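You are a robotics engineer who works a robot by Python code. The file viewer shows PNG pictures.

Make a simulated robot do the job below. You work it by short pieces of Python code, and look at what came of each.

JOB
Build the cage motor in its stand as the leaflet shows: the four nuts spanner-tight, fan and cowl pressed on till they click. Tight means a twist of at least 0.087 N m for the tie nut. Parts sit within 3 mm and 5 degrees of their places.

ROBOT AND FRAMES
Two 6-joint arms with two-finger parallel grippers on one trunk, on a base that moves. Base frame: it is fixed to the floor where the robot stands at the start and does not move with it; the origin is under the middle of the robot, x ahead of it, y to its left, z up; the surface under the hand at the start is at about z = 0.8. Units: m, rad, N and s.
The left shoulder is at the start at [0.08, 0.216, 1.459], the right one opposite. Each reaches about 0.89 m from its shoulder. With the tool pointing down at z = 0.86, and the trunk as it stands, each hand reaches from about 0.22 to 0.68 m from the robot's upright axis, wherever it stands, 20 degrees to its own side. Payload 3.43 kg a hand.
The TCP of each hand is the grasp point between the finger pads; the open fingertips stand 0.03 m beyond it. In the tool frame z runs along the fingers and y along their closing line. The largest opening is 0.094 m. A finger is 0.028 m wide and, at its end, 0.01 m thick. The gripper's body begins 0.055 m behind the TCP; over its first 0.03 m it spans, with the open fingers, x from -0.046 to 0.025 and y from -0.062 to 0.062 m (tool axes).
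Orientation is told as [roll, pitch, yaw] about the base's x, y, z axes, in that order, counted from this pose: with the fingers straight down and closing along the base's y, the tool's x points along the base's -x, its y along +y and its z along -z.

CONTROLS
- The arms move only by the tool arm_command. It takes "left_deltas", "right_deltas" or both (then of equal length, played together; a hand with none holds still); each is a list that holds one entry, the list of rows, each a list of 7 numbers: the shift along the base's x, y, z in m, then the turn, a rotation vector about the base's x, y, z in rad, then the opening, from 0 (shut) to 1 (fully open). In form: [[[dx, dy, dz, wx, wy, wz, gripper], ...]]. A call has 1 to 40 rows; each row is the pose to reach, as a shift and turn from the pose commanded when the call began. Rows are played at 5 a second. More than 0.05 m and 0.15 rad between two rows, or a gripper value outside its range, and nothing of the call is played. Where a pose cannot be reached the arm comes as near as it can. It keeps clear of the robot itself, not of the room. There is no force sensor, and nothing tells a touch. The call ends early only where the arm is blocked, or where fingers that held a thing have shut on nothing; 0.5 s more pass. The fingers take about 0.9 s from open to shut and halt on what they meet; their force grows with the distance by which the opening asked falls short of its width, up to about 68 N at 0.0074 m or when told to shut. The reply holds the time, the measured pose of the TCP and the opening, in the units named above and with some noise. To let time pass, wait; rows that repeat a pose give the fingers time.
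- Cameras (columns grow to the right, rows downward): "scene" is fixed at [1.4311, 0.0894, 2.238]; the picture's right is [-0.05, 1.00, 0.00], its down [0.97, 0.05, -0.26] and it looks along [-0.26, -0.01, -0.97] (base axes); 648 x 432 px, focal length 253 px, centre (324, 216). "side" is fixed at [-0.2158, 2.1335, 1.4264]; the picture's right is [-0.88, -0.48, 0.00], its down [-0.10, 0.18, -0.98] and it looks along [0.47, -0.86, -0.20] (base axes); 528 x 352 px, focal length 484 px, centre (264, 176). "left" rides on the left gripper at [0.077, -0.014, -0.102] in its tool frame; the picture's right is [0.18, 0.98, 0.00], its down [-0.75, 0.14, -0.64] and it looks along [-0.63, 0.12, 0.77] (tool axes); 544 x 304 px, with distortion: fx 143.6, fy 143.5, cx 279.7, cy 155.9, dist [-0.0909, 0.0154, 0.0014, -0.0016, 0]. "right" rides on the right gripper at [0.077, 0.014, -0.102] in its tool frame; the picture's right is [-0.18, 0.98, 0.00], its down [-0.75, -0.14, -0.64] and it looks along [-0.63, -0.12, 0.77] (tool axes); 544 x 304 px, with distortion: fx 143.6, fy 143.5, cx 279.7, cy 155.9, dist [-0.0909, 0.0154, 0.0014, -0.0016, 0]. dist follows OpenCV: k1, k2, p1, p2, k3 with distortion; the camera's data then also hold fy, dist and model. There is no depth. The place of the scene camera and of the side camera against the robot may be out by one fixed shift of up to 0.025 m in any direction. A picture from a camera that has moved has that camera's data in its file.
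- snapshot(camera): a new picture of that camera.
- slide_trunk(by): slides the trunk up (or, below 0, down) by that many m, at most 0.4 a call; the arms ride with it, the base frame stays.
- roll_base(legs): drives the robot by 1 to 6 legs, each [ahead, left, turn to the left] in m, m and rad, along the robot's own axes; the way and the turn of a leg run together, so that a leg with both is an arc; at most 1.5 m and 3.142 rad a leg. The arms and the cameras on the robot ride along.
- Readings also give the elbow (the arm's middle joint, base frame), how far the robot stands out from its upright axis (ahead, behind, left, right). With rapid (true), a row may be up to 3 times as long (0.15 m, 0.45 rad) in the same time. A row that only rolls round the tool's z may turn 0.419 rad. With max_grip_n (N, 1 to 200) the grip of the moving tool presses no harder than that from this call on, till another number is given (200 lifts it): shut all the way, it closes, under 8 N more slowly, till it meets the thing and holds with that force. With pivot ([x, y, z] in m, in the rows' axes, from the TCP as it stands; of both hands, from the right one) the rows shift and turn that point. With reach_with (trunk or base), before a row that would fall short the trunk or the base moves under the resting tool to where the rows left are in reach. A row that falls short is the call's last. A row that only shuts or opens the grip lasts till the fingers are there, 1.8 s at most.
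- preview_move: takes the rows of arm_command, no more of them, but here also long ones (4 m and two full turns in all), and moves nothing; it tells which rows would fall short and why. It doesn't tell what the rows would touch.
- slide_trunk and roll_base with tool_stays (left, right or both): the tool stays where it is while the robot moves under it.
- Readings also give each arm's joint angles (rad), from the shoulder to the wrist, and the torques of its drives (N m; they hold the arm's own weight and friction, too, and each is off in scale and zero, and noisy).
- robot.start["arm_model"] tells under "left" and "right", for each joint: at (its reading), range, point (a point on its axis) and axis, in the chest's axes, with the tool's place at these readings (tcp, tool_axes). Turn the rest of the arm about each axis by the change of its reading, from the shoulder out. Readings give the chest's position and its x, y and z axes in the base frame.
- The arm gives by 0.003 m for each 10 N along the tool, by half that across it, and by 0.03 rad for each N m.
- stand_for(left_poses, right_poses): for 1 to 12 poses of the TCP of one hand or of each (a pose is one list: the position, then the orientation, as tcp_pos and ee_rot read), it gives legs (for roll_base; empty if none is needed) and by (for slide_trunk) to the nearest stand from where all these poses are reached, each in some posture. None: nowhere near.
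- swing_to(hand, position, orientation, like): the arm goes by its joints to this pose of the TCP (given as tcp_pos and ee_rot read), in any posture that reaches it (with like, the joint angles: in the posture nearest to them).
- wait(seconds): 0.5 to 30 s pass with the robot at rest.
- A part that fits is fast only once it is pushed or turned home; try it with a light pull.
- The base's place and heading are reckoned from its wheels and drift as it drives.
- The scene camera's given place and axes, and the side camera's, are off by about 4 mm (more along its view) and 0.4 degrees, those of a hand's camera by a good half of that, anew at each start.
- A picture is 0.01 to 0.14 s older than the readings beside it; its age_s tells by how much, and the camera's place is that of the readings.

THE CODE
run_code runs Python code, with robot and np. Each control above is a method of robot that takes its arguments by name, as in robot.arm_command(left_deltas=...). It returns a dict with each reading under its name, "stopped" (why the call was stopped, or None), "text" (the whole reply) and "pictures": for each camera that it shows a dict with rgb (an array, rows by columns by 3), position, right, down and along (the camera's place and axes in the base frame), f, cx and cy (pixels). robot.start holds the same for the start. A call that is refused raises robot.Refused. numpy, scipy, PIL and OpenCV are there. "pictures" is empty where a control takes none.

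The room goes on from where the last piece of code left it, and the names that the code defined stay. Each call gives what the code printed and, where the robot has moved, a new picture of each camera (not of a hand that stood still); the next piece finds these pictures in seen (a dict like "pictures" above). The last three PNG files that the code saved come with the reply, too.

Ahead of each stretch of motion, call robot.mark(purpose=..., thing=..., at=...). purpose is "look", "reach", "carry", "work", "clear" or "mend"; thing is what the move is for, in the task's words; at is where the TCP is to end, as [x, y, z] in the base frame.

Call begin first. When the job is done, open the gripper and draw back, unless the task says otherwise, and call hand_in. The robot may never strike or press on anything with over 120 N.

Request:
begin()

```text
The code runs in /workdir/runs/start0.
t: 0.0
left_tcp_pos: [0.525, 0.093, 1.0003]
left_ee_rot: [0.001, 0.0, 0.001]
left_opening: 0.0941
left_joint angles: [-0.271, 0.323, 0.0, 1.611, 0.0, -1.934, 0.271]
left_joint torques: [0.1, 14.98, -0.28, 5.9, 0.18, -0.1, 0.08]
left_elbow: [0.2248, 0.1741, 1.1292]
right_tcp_pos: [0.4535, -0.3459, 0.9999]
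right_ee_rot: [0.0, 0.0, 0.001]
right_opening: 0.094
right_joint angles: [0.335, 0.154, 0.0, 1.848, 0.0, -2.002, -0.335]
right_joint torques: [-0.06, 10.36, -0.12, 6.79, 0.03, -0.22, 0.05]
right_elbow: [0.1669, -0.2487, 1.1057]
trunk travel left (down, up): [-0.79, 0.05]
robot x, y, heading: [0.0022, -0.0013, -0.003]
stands out: [0.571, 0.332, 0.304, 0.408]
chest position: [0.0, -0.0004, 1.4582]
chest axes: [[1.0, 0.0, -0.0002], [0.0, 1.0, 0.0001], [0.0002, -0.0001, 1.0]]
at 0 s; pictures: scene, right, left, side
```

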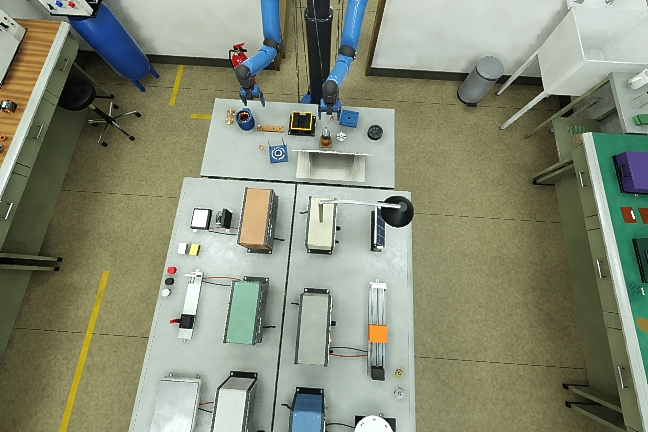

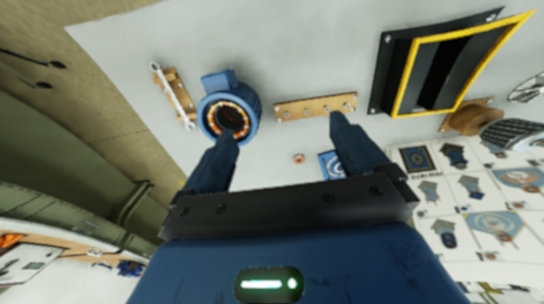

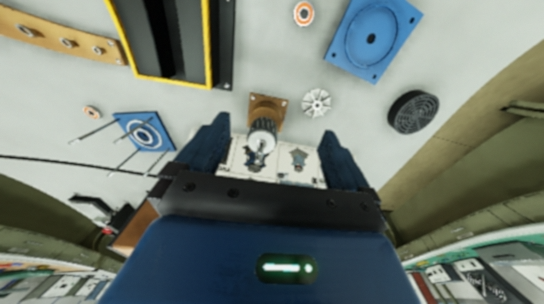

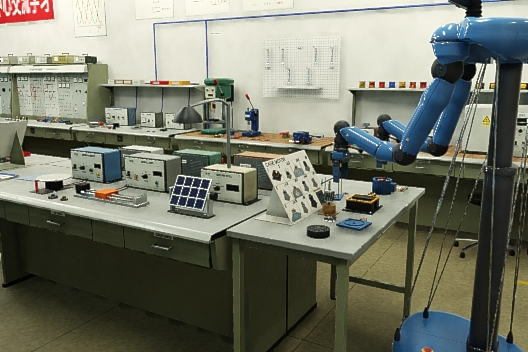

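```python
import numpy as np, cv2, os
from PIL import Image
print(robot.start.keys())
print(robot.start['text'])
print(robot.start['arm_model'])
for k,v in robot.start['pictures'].items():
    print(k,{a:(b if a!='rgb' else b.shape) for a,b in v.items()})
def up(img,box=None,s=4,name='a.png'):
    if box is not None: img=img[box[1]:box[3],box[0]:box[2]]
    o=cv2.resize(img,None,fx=s,fy=s,interpolation=cv2.INTER_CUBIC)
    Image.fromarray(o).save(name); return o
P=robot.start['pictures']
up(P['scene']['rgb'],(195,80,405,195),7,'a.png')
up(P['side']['rgb'],(240,130,440,260),7,'b.png')
up(P['right']['rgb'],None,3,'c.png')
print([m for m in dir(robot) if not m.startswith('_')])
```

```text
dict_keys(['stopped', 'text', 't', 'left_tcp_pos', 'left_ee_rot', 'left_opening', 'left_joint angles', 'left_joint torques', 'left_elbow', 'right_tcp_pos', 'right_ee_rot', 'right_opening', 'right_joint angles', 'right_joint torques', 'right_elbow', 'trunk travel left (down, up)', 'robot x, y, heading', 'stands out', 'chest position', 'chest axes', 'pictures', 'arm_model'])
t: 0.0
left_tcp_pos: [0.525, 0.093, 1.0003]
left_ee_rot: [0.001, 0.0, 0.001]
left_opening: 0.0941
left_joint angles: [-0.271, 0.323, 0.0, 1.611, 0.0, -1.934, 0.271]
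left_joint torques: [0.1, 14.98, -0.28, 5.9, 0.18, -0.1, 0.08]
left_elbow: [0.2248, 0.1741, 1.1292]
right_tcp_pos: [0.4535, -0.3459, 0.9999]
right_ee_rot: [0.0, 0.0, 0.001]
right_opening: 0.094
right_joint angles: [0.335, 0.154, 0.0, 1.848, 0.0, -2.002, -0.335]
right_joint torques: [-0.06, 10.36, -0.12, 6.79, 0.03, -0.22, 0.05]
right_elbow: [0.1669, -0.2487, 1.1057]
trunk travel left (down, up): [-0.79, 0.05]
robot x, y, heading: [0.0022, -0.0013, -0.003]
stands out: [0.571, 0.332, 0.304, 0.408]
chest position: [0.0, -0.0004, 1.4582]
chest axes: [[1.0, 0.0, -0.0002], [0.0, 1.0, 0.0001], [0.0002, -0.0001, 1.0]]
{'left': {'at': [-0.27122, 0.32376, 0.0, 1.61042, 0.0, -1.93417, 0.27122], 'range': [[-1.8675, 1.8675], [-1.15192, 2.16421], [0.0, 0.0], [0.03491, 2.56563], [-2.86234, 2.86234], [-2.00713, 2.00713], [-3.00197, 3.00197]], 'point': [[0.0797, 0.2157, 0.1021], [0.0797, 0.2157, 0.0002], [0.113, 0.2064, -0.1029], [0.2246, 0.1754, -0.3316], [0.3288, 0.1464, -0.33], [0.5233, 0.0924, -0.2532], [0.5233, 0.0924, -0.3232]], 'axis': [[-0.0002, 0.0001, 1.0], [-0.2679, -0.9635, 0.0], [0.0, 0.0, 0.0], [-0.2679, -0.9635, 0.0], [-0.9005, 0.2504, -0.3557], [-0.2679, -0.9635, -0.0001], [-0.0002, 0.0, 1.0]], 'slides': [False, False, False, False, False, False, False], 'tcp': [0.5233, 0.0924, -0.4582], 'tool_axes': [[-1.0, 0.0, -0.0002], [0.0, 1.0, 0.0], [0.0002, 0.0, -1.0]]}, 'right': {'at': [0.3358, 0.15341, 0.0, 1.84813, 0.0, -2.00154, -0.3358], 'range': [[-1.8675, 1.8675], [-1.15192, 2.16421], [0.0, 0.0], [0.03491, 2.56563], [-2.86234, 2.86234], [-2.00713, 2.00713], [-3.00197, 3.00197]], 'point': [[0.0797, -0.2155, 0.1021], [0.0797, -0.2156, 0.0002], [0.0954, -0.221, -0.1072], [0.1666, -0.2459, -0.3523], [0.2684, -0.2814, -0.3434], [0.4536, -0.3461, -0.2532], [0.4536, -0.3461, -0.3232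]], 'axis': [[0.0002, -0.0001, -1.0], [-0.3296, -0.9441, 0.0], [0.0, 0.0, 0.0], [-0.3296, -0.9441, 0.0], [0.8578, -0.2995, 0.4178], [-0.3296, -0.9441, 0.0], [0.0003, -0.0001, -1.0]], 'slides': [False, False, False, False, False, False, False], 'tcp': [0.4536, -0.3461, -0.4582], 'tool_axes': [[-1.0, 0.0, -0.0003], [0.0, 1.0, -0.0001], [0.0003, -0.0001, -1.0]]}}
scene {'position': array([1.4311, 0.0894, 2.238 ]), 'right': array([-0.0478,  0.9989,  0.    ]), 'down': array([ 0.9656,  0.0462, -0.2557]), 'along': array([-0.2554, -0.0122, -0.9668]), 'f': 252.8, 'cx': 324.0, 'cy': 216.0, 'age_s': 0.015, 'rgb': (432, 648, 3)}
right {'position': array([ 0.3774, -0.3313,  1.1028]), 'right': array([ 1.828e-01,  9.831e-01, -8.000e-04]), 'down': array([ 0.7543, -0.1398,  0.6415]), 'along': array([ 0.6305, -0.1178, -0.7672]), 'f': 143.6, 'cx': 279.7, 'cy': 155.9, 'fy': 143.5, 'dist': array([-0.0909,  0.0154,  0.0014, -0.0016,  0.    ]), 'model': 'radial', 'age_s': 0.042, 'rgb': (304, 544, 3)}
left {'position': array([0.4463, 0.0774, 1.103 ]), 'right': array([-1.851e-01,  9.827e-01,  1.000e-04]), 'down': array([0.753 , 0.1418, 0.6425]), 'along': array([ 0.6314,  0.119 , -0.7663]), 'f': 143.6, 'cx': 279.7, 'cy': 155.9, 'fy': 143.5, 'dist': array([-0.0909,  0.0154,  0.0014, -0.0016,  0.    ]), 'model': 'radial', 'age_s': 0.032, 'rgb': (304, 544, 3)}
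side {'position': array([-0.2158,  2.1335,  1.4264]), 'right': array([-0.877 , -0.4806,  0.    ]), 'down': array([-0.0978,  0.1785, -0.9791]), 'along': array([ 0.4705, -0.8586, -0.2036]), 'f': 483.6, 'cx': 264.0, 'cy': 176.0, 'age_s': 0.048, 'rgb': (352, 528, 3)}
['Refused', 'start']
at 0 s; pictures: a.png, b.png, c.png
```

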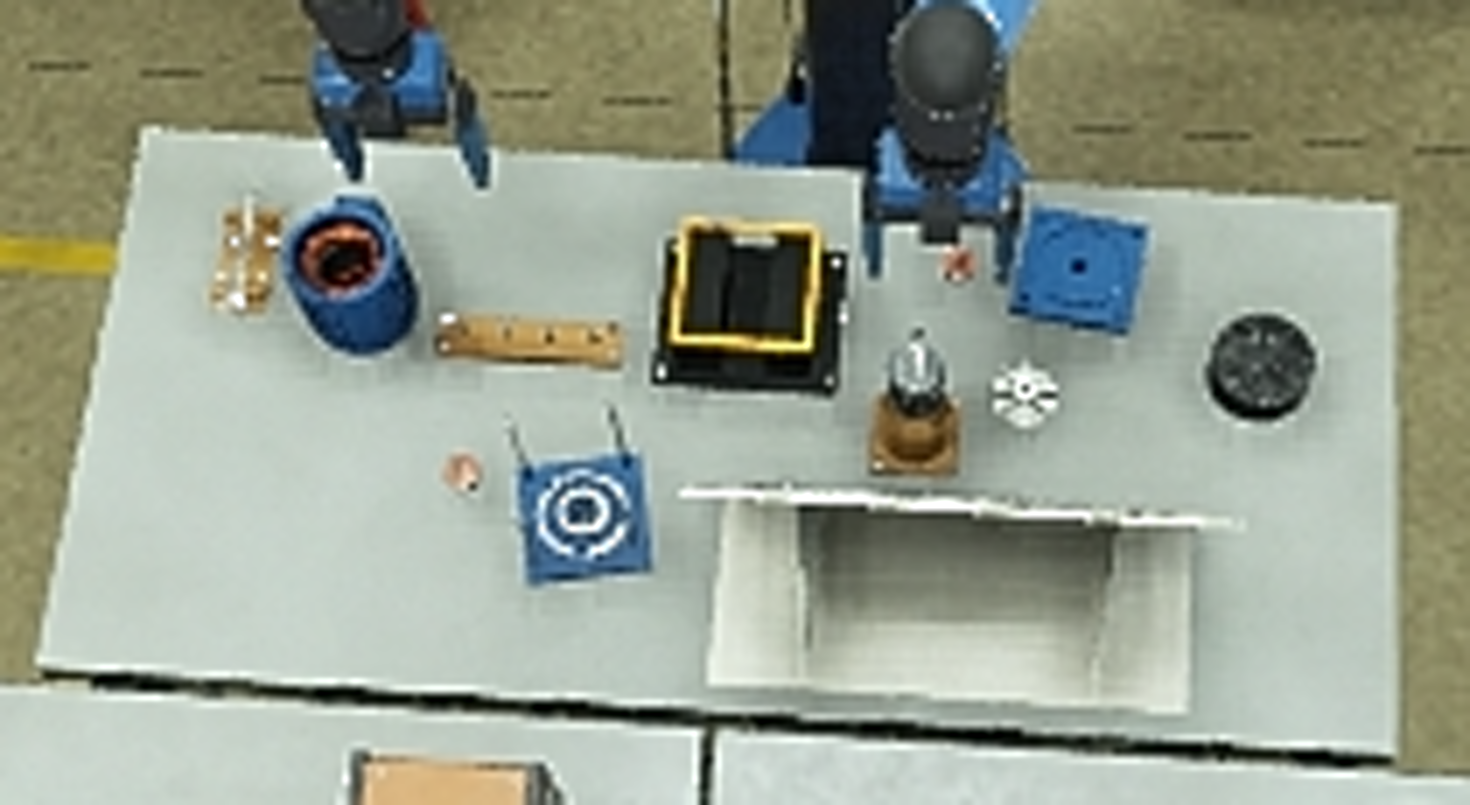

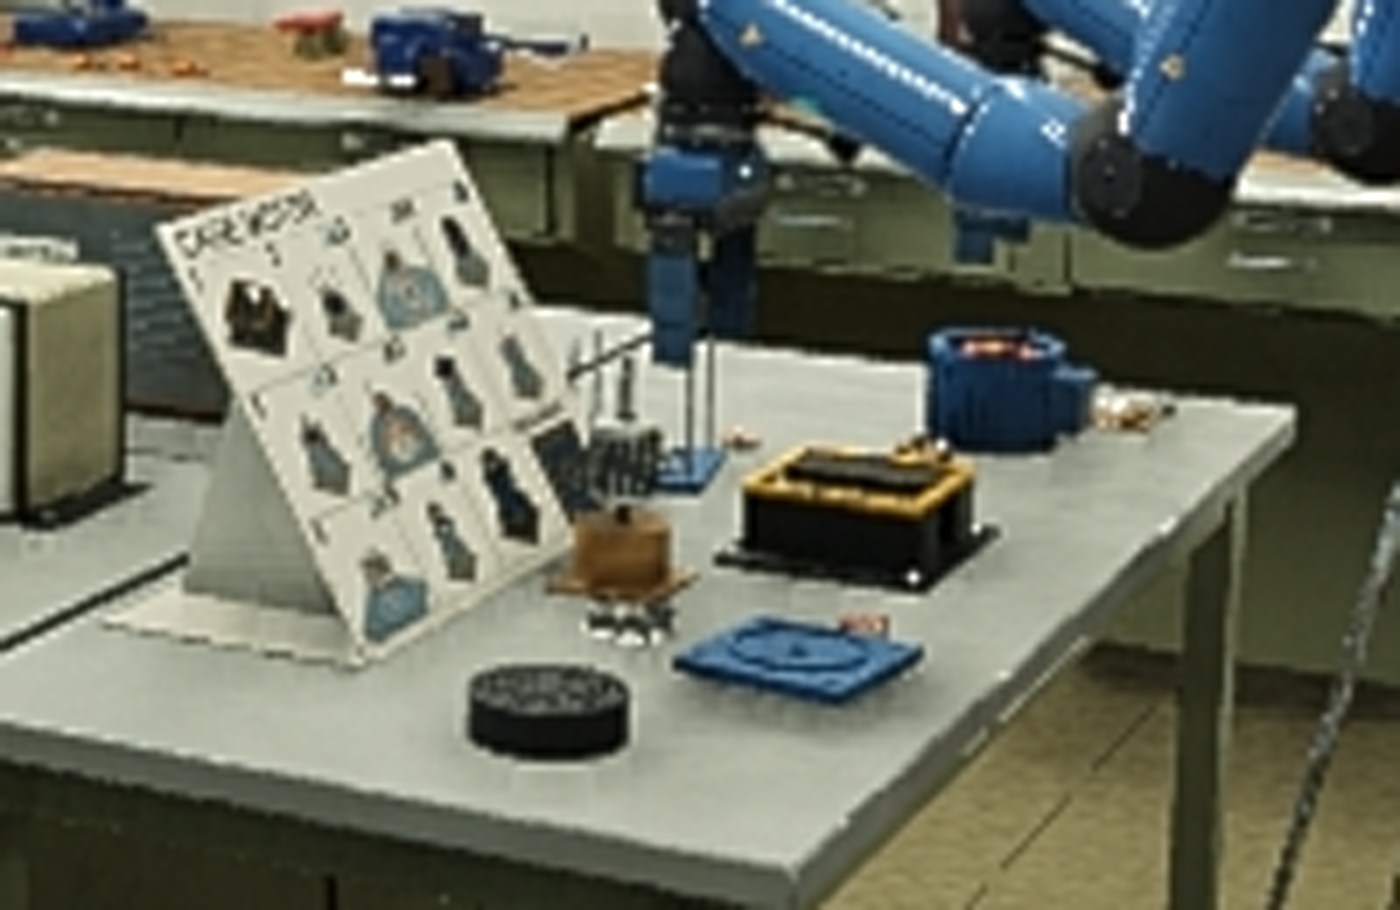

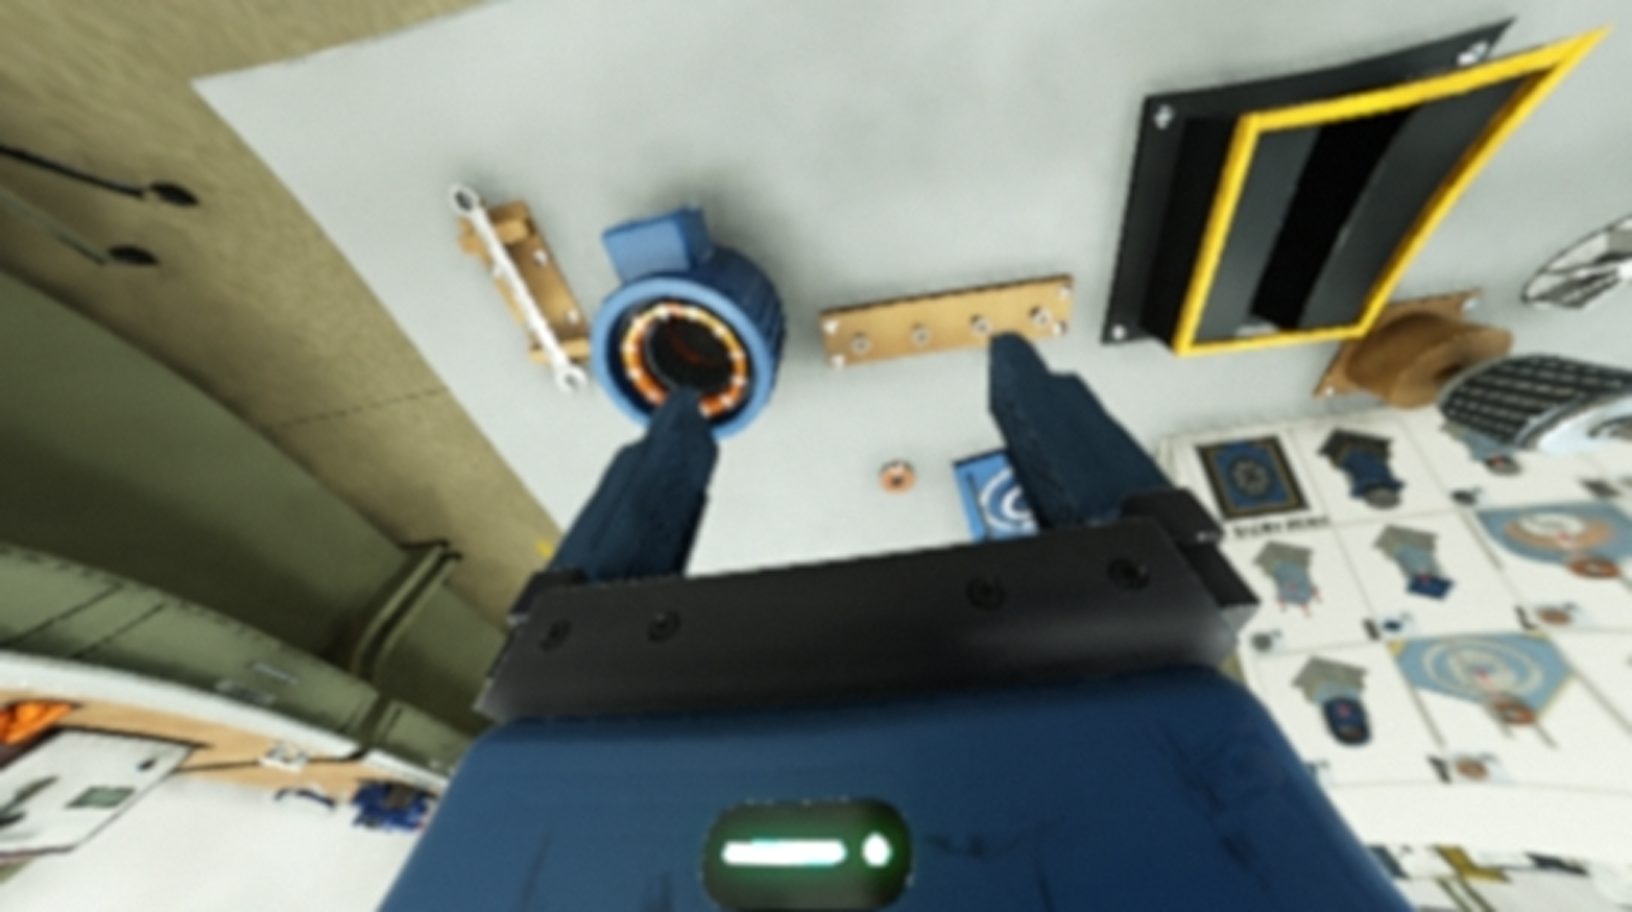

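```python
def snap(cam,n=4):
    ims=[]
    for i in range(n):
        r=robot.snapshot(camera=cam)
        p=r['pictures'][cam]; ims.append(p['rgb'].astype(np.float32))
    p=dict(p); p['rgb']=np.clip(np.mean(ims,0),0,255).astype(np.uint8); p['t']=r.get('t')
    p['sd']=float(np.std(ims,0).mean())
    p['r']={k:v for k,v in r.items() if k!='pictures'}
    return p
S0={c:snap(c,6) for c in ['scene','side','left','right']}
for c in S0: print(c,S0[c]['sd'],S0[c]['t'],S0[c]['position'])
print(S0['left']['r'])
up(S0['left']['rgb'][::-1,::-1],None,3,'a.png')
up(S0['right']['rgb'][::-1,::-1],(0,0,170,180),7,'b.png')
up(S0['side']['rgb'],(255,145,335,230),14,'c.png')
```

```text
scene 0.699398398399353 None [1.4311 0.0894 2.238 ]
side 0.6652377843856812 None [-0.2158  2.1335  1.4264]
left 4.40669059753418 None [0.4463 0.0774 1.103 ]
right 4.757288932800293 None [ 0.3774 -0.3313  1.1028]
{'stopped': None, 'text': 'taken', 'taken': ''}
at 0 s; pictures: a.png, b.png, c.png
```

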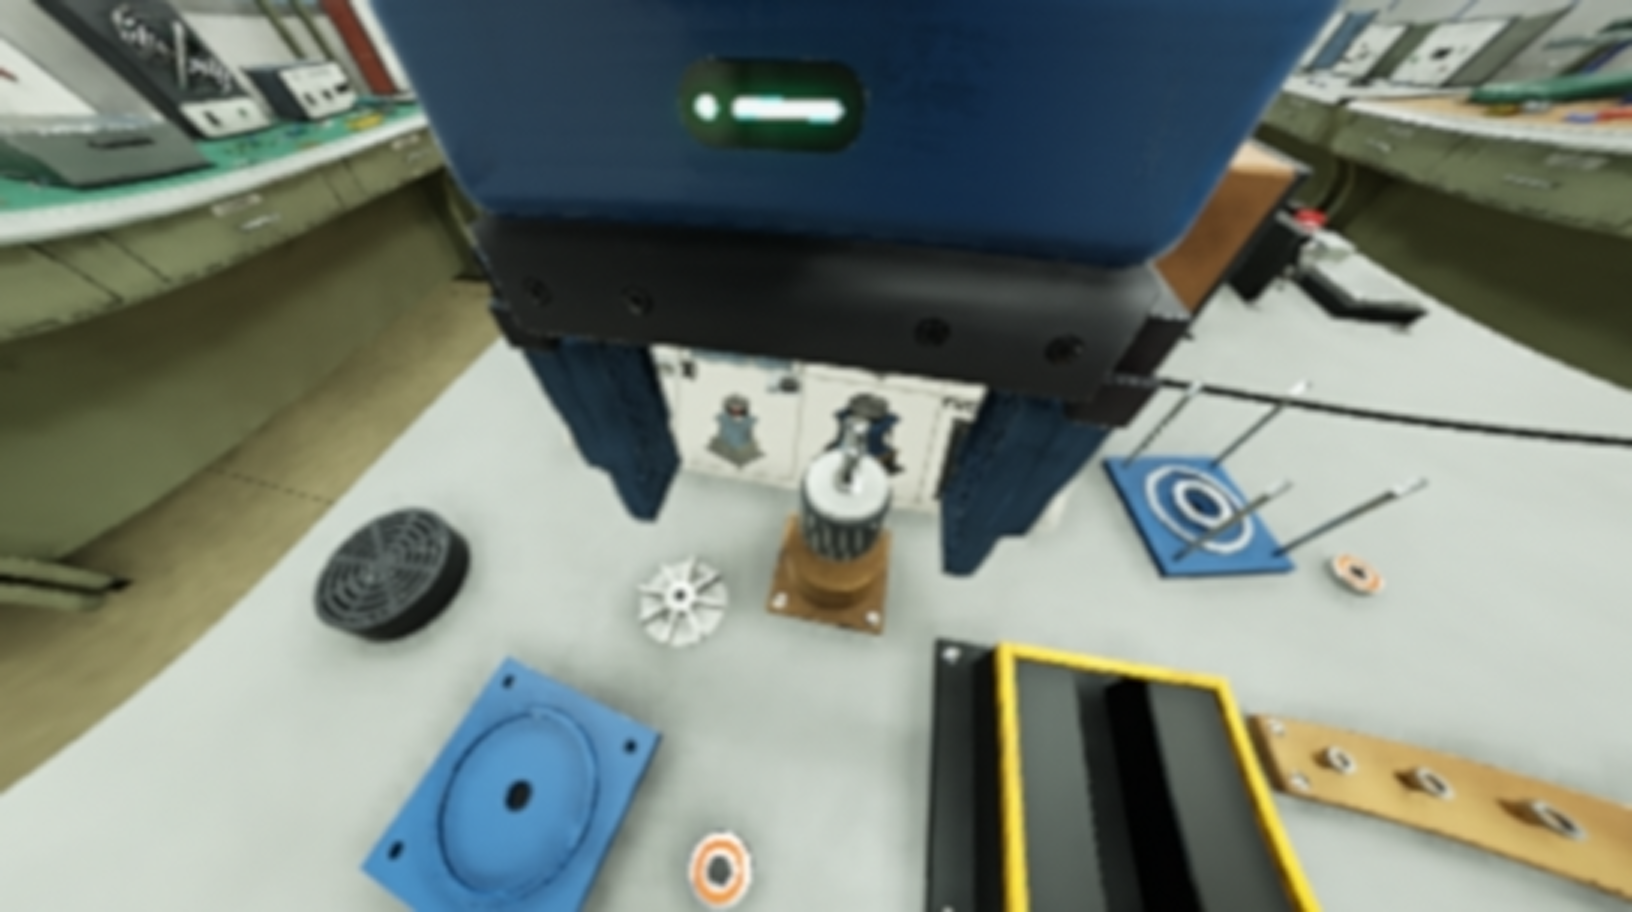

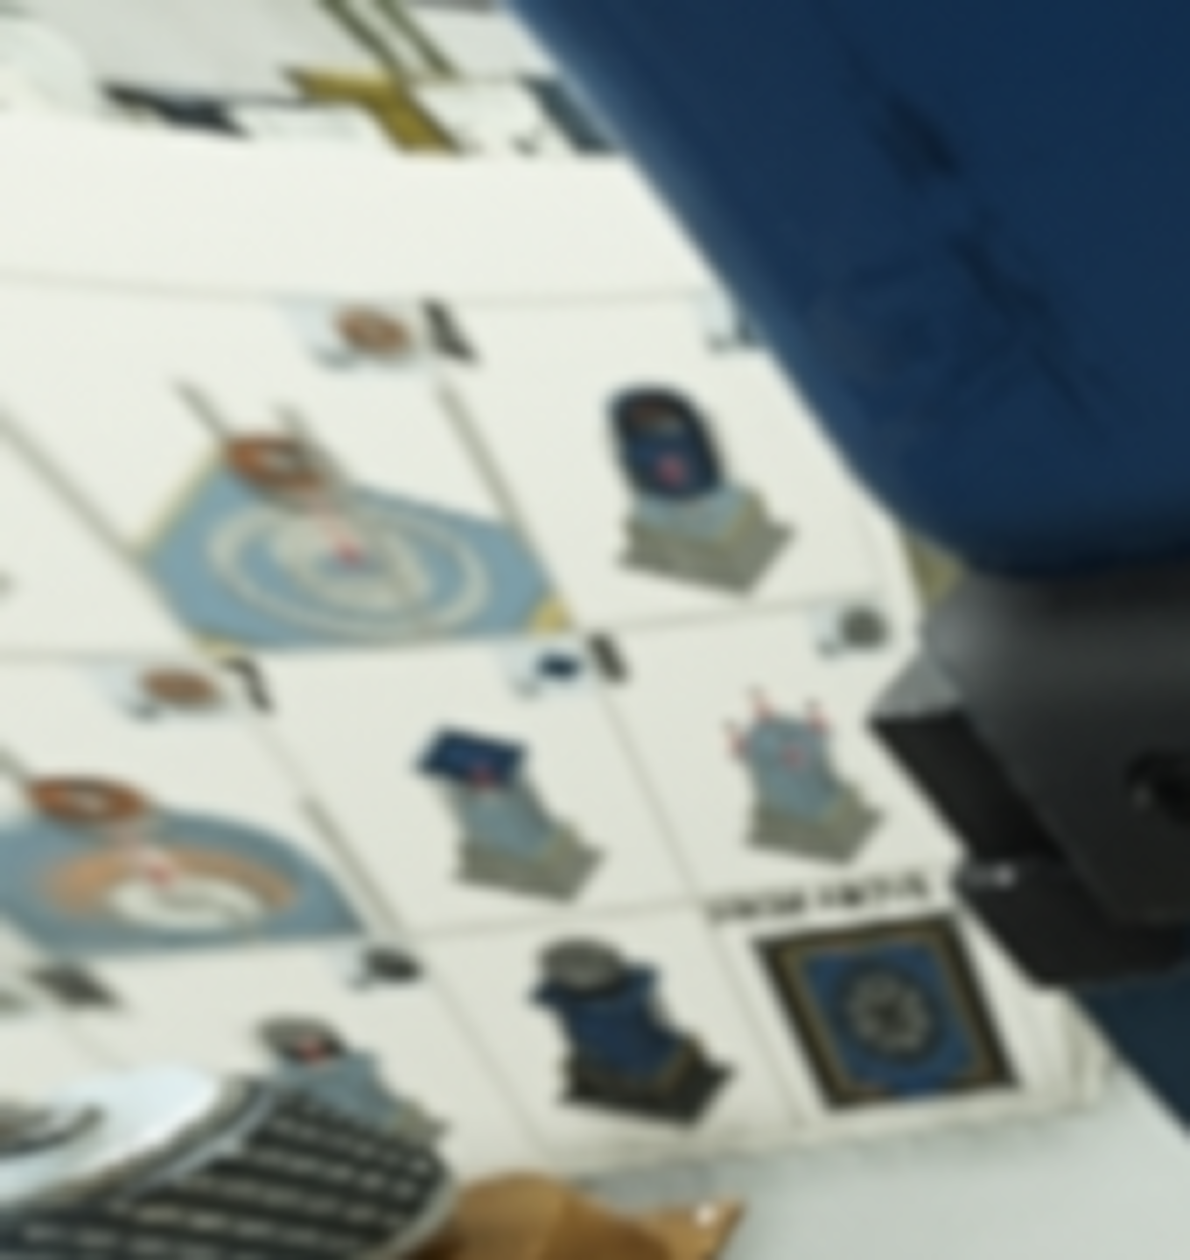

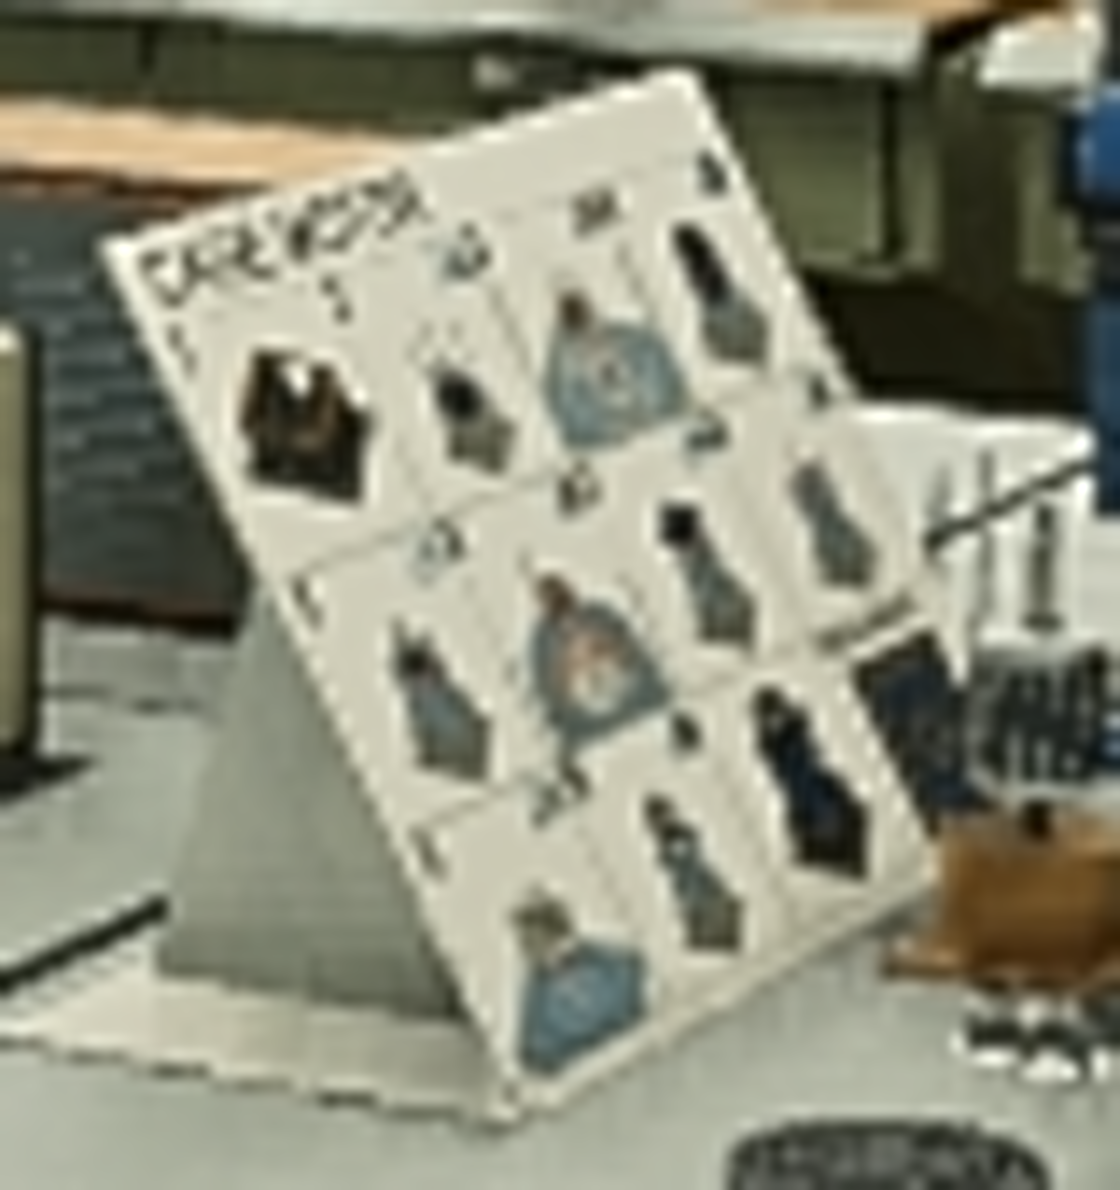

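```python
from scipy.spatial.transform import Rotation as Rot
from scipy.optimize import least_squares
def camR(c): return np.array([c['right'],c['down'],c['along']],float)
def proj(c,P):
    P=np.asarray(P,float); q=(P-c['position'])@camR(c).T
    x=q[...,0]/q[...,2]; y=q[...,1]/q[...,2]
    if 'dist' in c:
        k1,k2,p1,p2,k3=c['dist']; r2=x*x+y*y; f=1+k1*r2+k2*r2*r2+k3*r2**3
        x,y=x*f+2*p1*x*y+p2*(r2+2*x*x), y*f+p1*(r2+2*y*y)+2*p2*x*y
    u=np.stack([c['f']*x+c['cx'],c.get('fy',c['f'])*y+c['cy']],-1)
    u[q[...,2]<=0]=-1e4
    return u
def ray(c,uv):
    uv=np.asarray(uv,float)
    xd=(uv[...,0]-c['cx'])/c['f']; yd=(uv[...,1]-c['cy'])/c.get('fy',c['f'])
    x,y=xd.copy(),yd.copy()
    if 'dist' in c:
        k1,k2,p1,p2,k3=c['dist']
        for i in range(60):
            r2=x*x+y*y; f=1+k1*r2+k2*r2*r2+k3*r2**3
            xn=(xd-2*p1*x*y-p2*(r2+2*x*x))/f; yn=(yd-p1*(r2+2*y*y)-2*p2*x*y)/f
            x=.5*(x+xn); y=.5*(y+yn)
    d=np.stack([x,y,np.ones_like(x)],-1)@camR(c)
    return d/np.linalg.norm(d,axis=-1,keepdims=True)
def onz(c,uv,z):
    d=ray(c,uv); t=(z-c['position'][2])/d[...,2]
    return c['position']+d*t[...,None]
def tri(obs):
    A=np.zeros((3,3)); b=np.zeros(3)
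    for c,uv in obs:
        d=ray(c,uv); M=np.eye(3)-np.outer(d,d); A+=M; b+=M@c['position']
    p=np.linalg.solve(A,b)
    r=least_squares(lambda p:np.concatenate([proj(c,p[None])[0]-uv for c,uv in obs]),p)
    return r.x, r.fun
def topview(c,z,x0,x1,y0,y1,res=0.0005,grid=0.02,name=None):
    # picture up = +x, picture right = -y
    xs=np.arange(x1,x0,-res); ys=np.arange(y1,y0,-res)
    X,Y=np.meshgrid(xs,ys,indexing='ij')
    u=proj(c,np.stack([X,Y,np.full_like(X,z)],-1)).astype(np.float32)
    o=cv2.remap(c['rgb'],u[...,0],u[...,1],cv2.INTER_CUBIC)
    if grid:
        g=o.copy()
        for x in np.arange(np.ceil(x0/grid),np.floor(x1/grid)+1)*grid:
            r=int(round((x1-x)/res)); cv2.line(g,(0,r),(o.shape[1],r),(255,0,255),1)
        for y in np.arange(np.ceil(y0/grid),np.floor(y1/grid)+1)*grid:
            r=int(round((y1-y)/res)); cv2.line(g,(r,0),(r,o.shape[0]),(255,0,255),1)
        o=cv2.addWeighted(o,.75,g,.25,0)
        for x in np.arange(np.ceil(x0/grid),np.floor(x1/grid)+1)*grid:
            r=int(round((x1-x)/res)); cv2.putText(o,'%.0f'%(x*1000),(0,r-2),0,.4,(255,0,0),1)
        for y in np.arange(np.ceil(y0/grid),np.floor(y1/grid)+1)*grid:
            r=int(round((y1-y)/res)); cv2.putText(o,'%.0f'%(y*1000),(r+1,11),0,.4,(255,0,0),1)
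    if name: Image.fromarray(o).save(name)
    return o
np.set_printoptions(precision=4,suppress=True,linewidth=160)
topview(S0['scene'],0.8,0.3,0.85,-0.65,0.5,0.0007,0.05,'a.png')
topview(S0['left'],0.8,0.3,0.85,-0.65,0.5,0.0007,0.05,'b.png')
topview(S0['right'],0.8,0.3,0.85,-0.65,0.5,0.0007,0.05,'c.png');
```

```text
at 0 s; pictures: a.png, b.png, c.png
```

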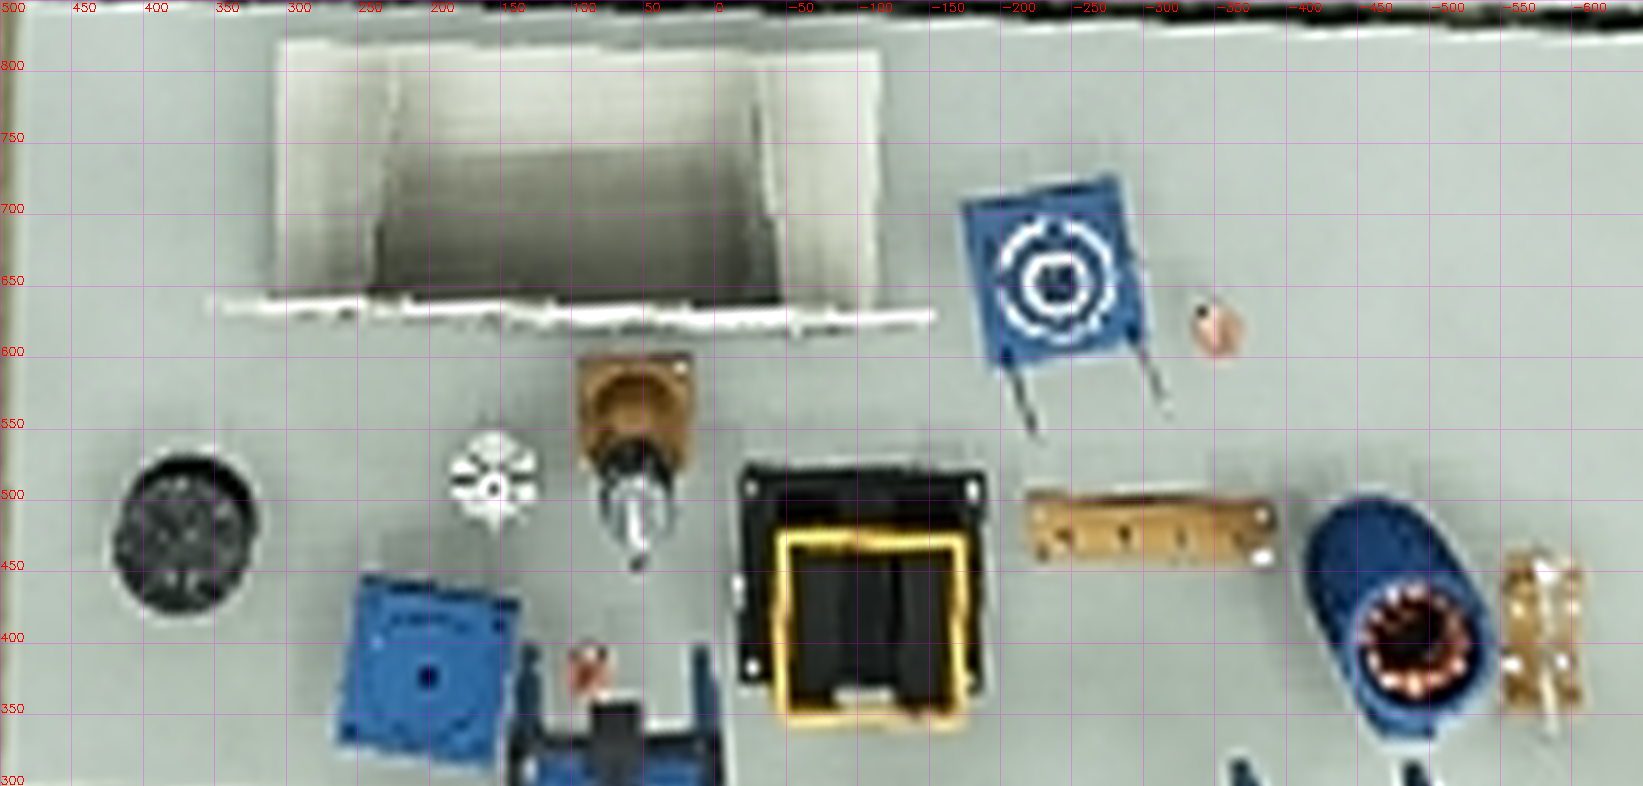

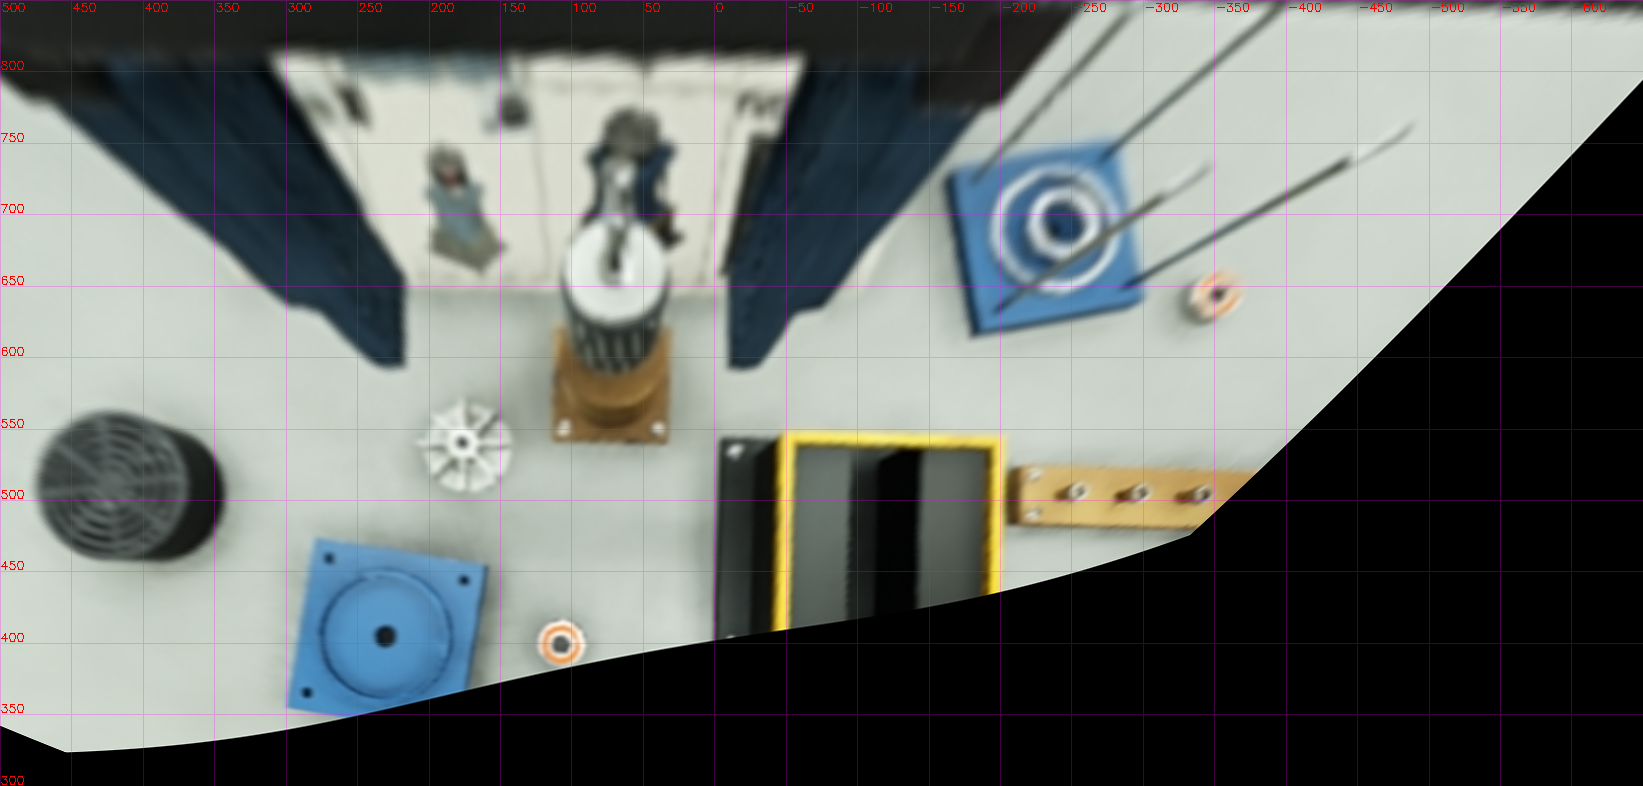

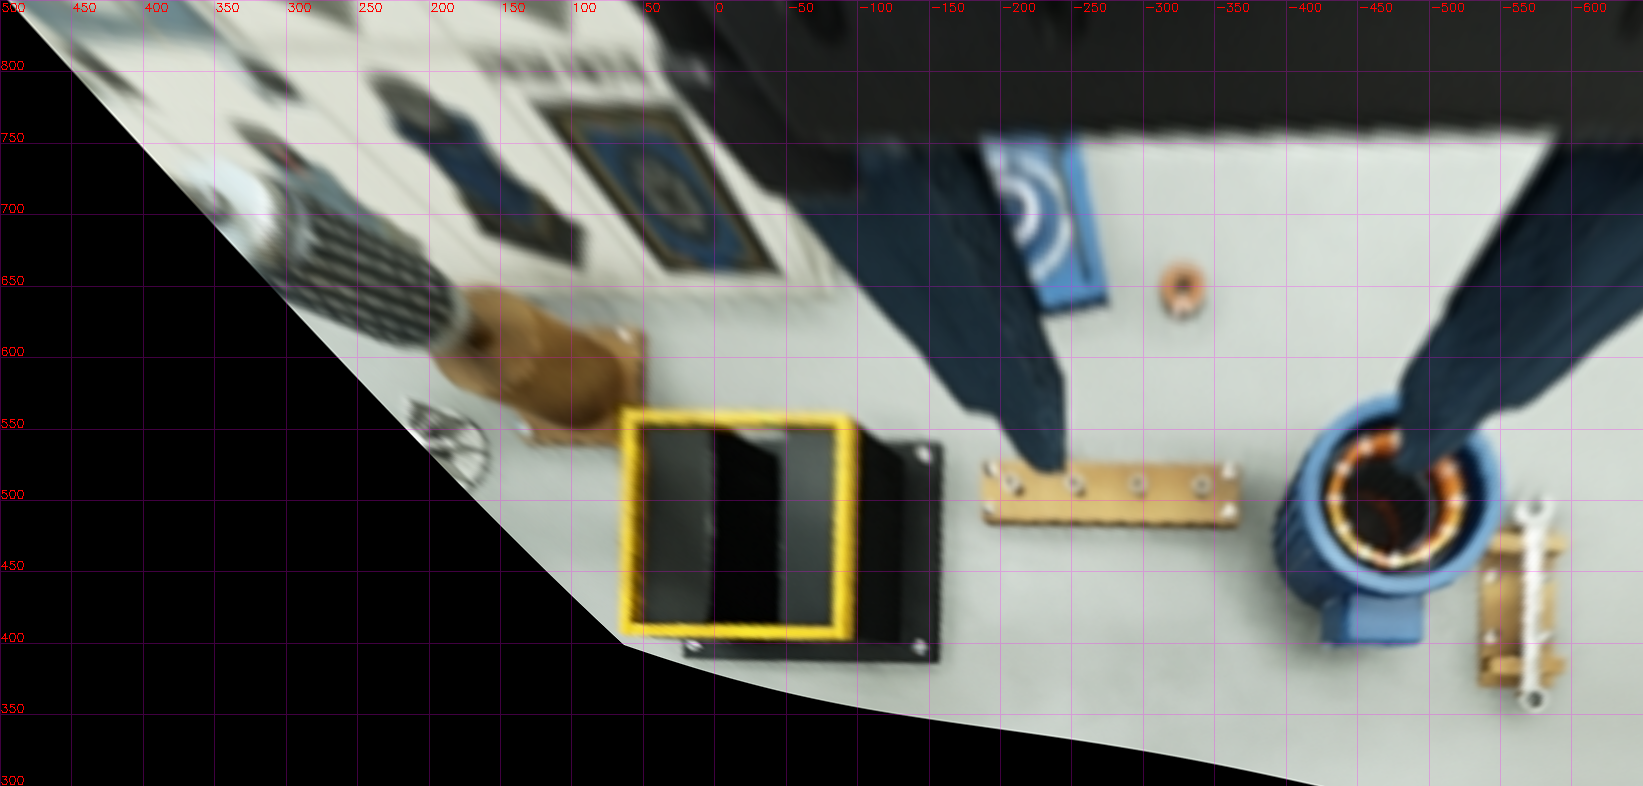

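```python
def zoom(c,box,s=10,name=None,pts=None,lines=None,tick=10,gamma=1.0,sharp=0):
    x0,y0,x1,y1=[int(b) for b in box]
    W,H=(x1-x0)*s,(y1-y0)*s
    U,V=np.meshgrid(x0+np.arange(W)/s,y0+np.arange(H)/s)
    im=c['rgb'].astype(np.float32)
    if sharp: im=im+sharp*(im-cv2.GaussianBlur(im,(0,0),1.2))
    o=cv2.remap(im,U.astype(np.float32),V.astype(np.float32),cv2.INTER_CUBIC)
    o=(255*(np.clip(o,0,255)/255)**gamma).astype(np.uint8)
    if tick:
        for x in range((x0//tick+1)*tick,x1,tick):
            cv2.line(o,((x-x0)*s,0),((x-x0)*s,8),(255,0,0),1); cv2.putText(o,str(x),((x-x0)*s-12,20),0,.45,(255,0,0),1)
            for y in range((y0//tick+1)*tick,y1,tick): cv2.circle(o,((x-x0)*s,(y-y0)*s),1,(255,0,255),-1)
        for y in range((y0//tick+1)*tick,y1,tick):
            cv2.line(o,(0,(y-y0)*s),(8,(y-y0)*s),(255,0,0),1); cv2.putText(o,str(y),(10,(y-y0)*s+4),0,.45,(255,0,0),1)
    if lines is not None:
        for L in lines:
            u=(proj(c,np.asarray(L))-[x0,y0])*s
            cv2.polylines(o,[np.round(u*16).astype(np.int32)],False,(0,255,0),1,cv2.LINE_AA,4)
    if pts is not None:
        for u in (proj(c,np.asarray(pts))-[x0,y0])*s:
            cv2.drawMarker(o,(int(round(u[0])),int(round(u[1]))),(255,0,0),cv2.MARKER_CROSS,12,1)
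    if name: Image.fromarray(o).save(name)
    return o
zoom(S0['left'],(0,0,200,190),7,'a.png',sharp=1)
zoom(S0['right'],(260,0,544,200),6,'b.png',sharp=1)
zoom(S0['left'],(210,0,450,190),7,'c.png',sharp=1);
```

```text
at 0 s; pictures: a.png, b.png, c.png
```

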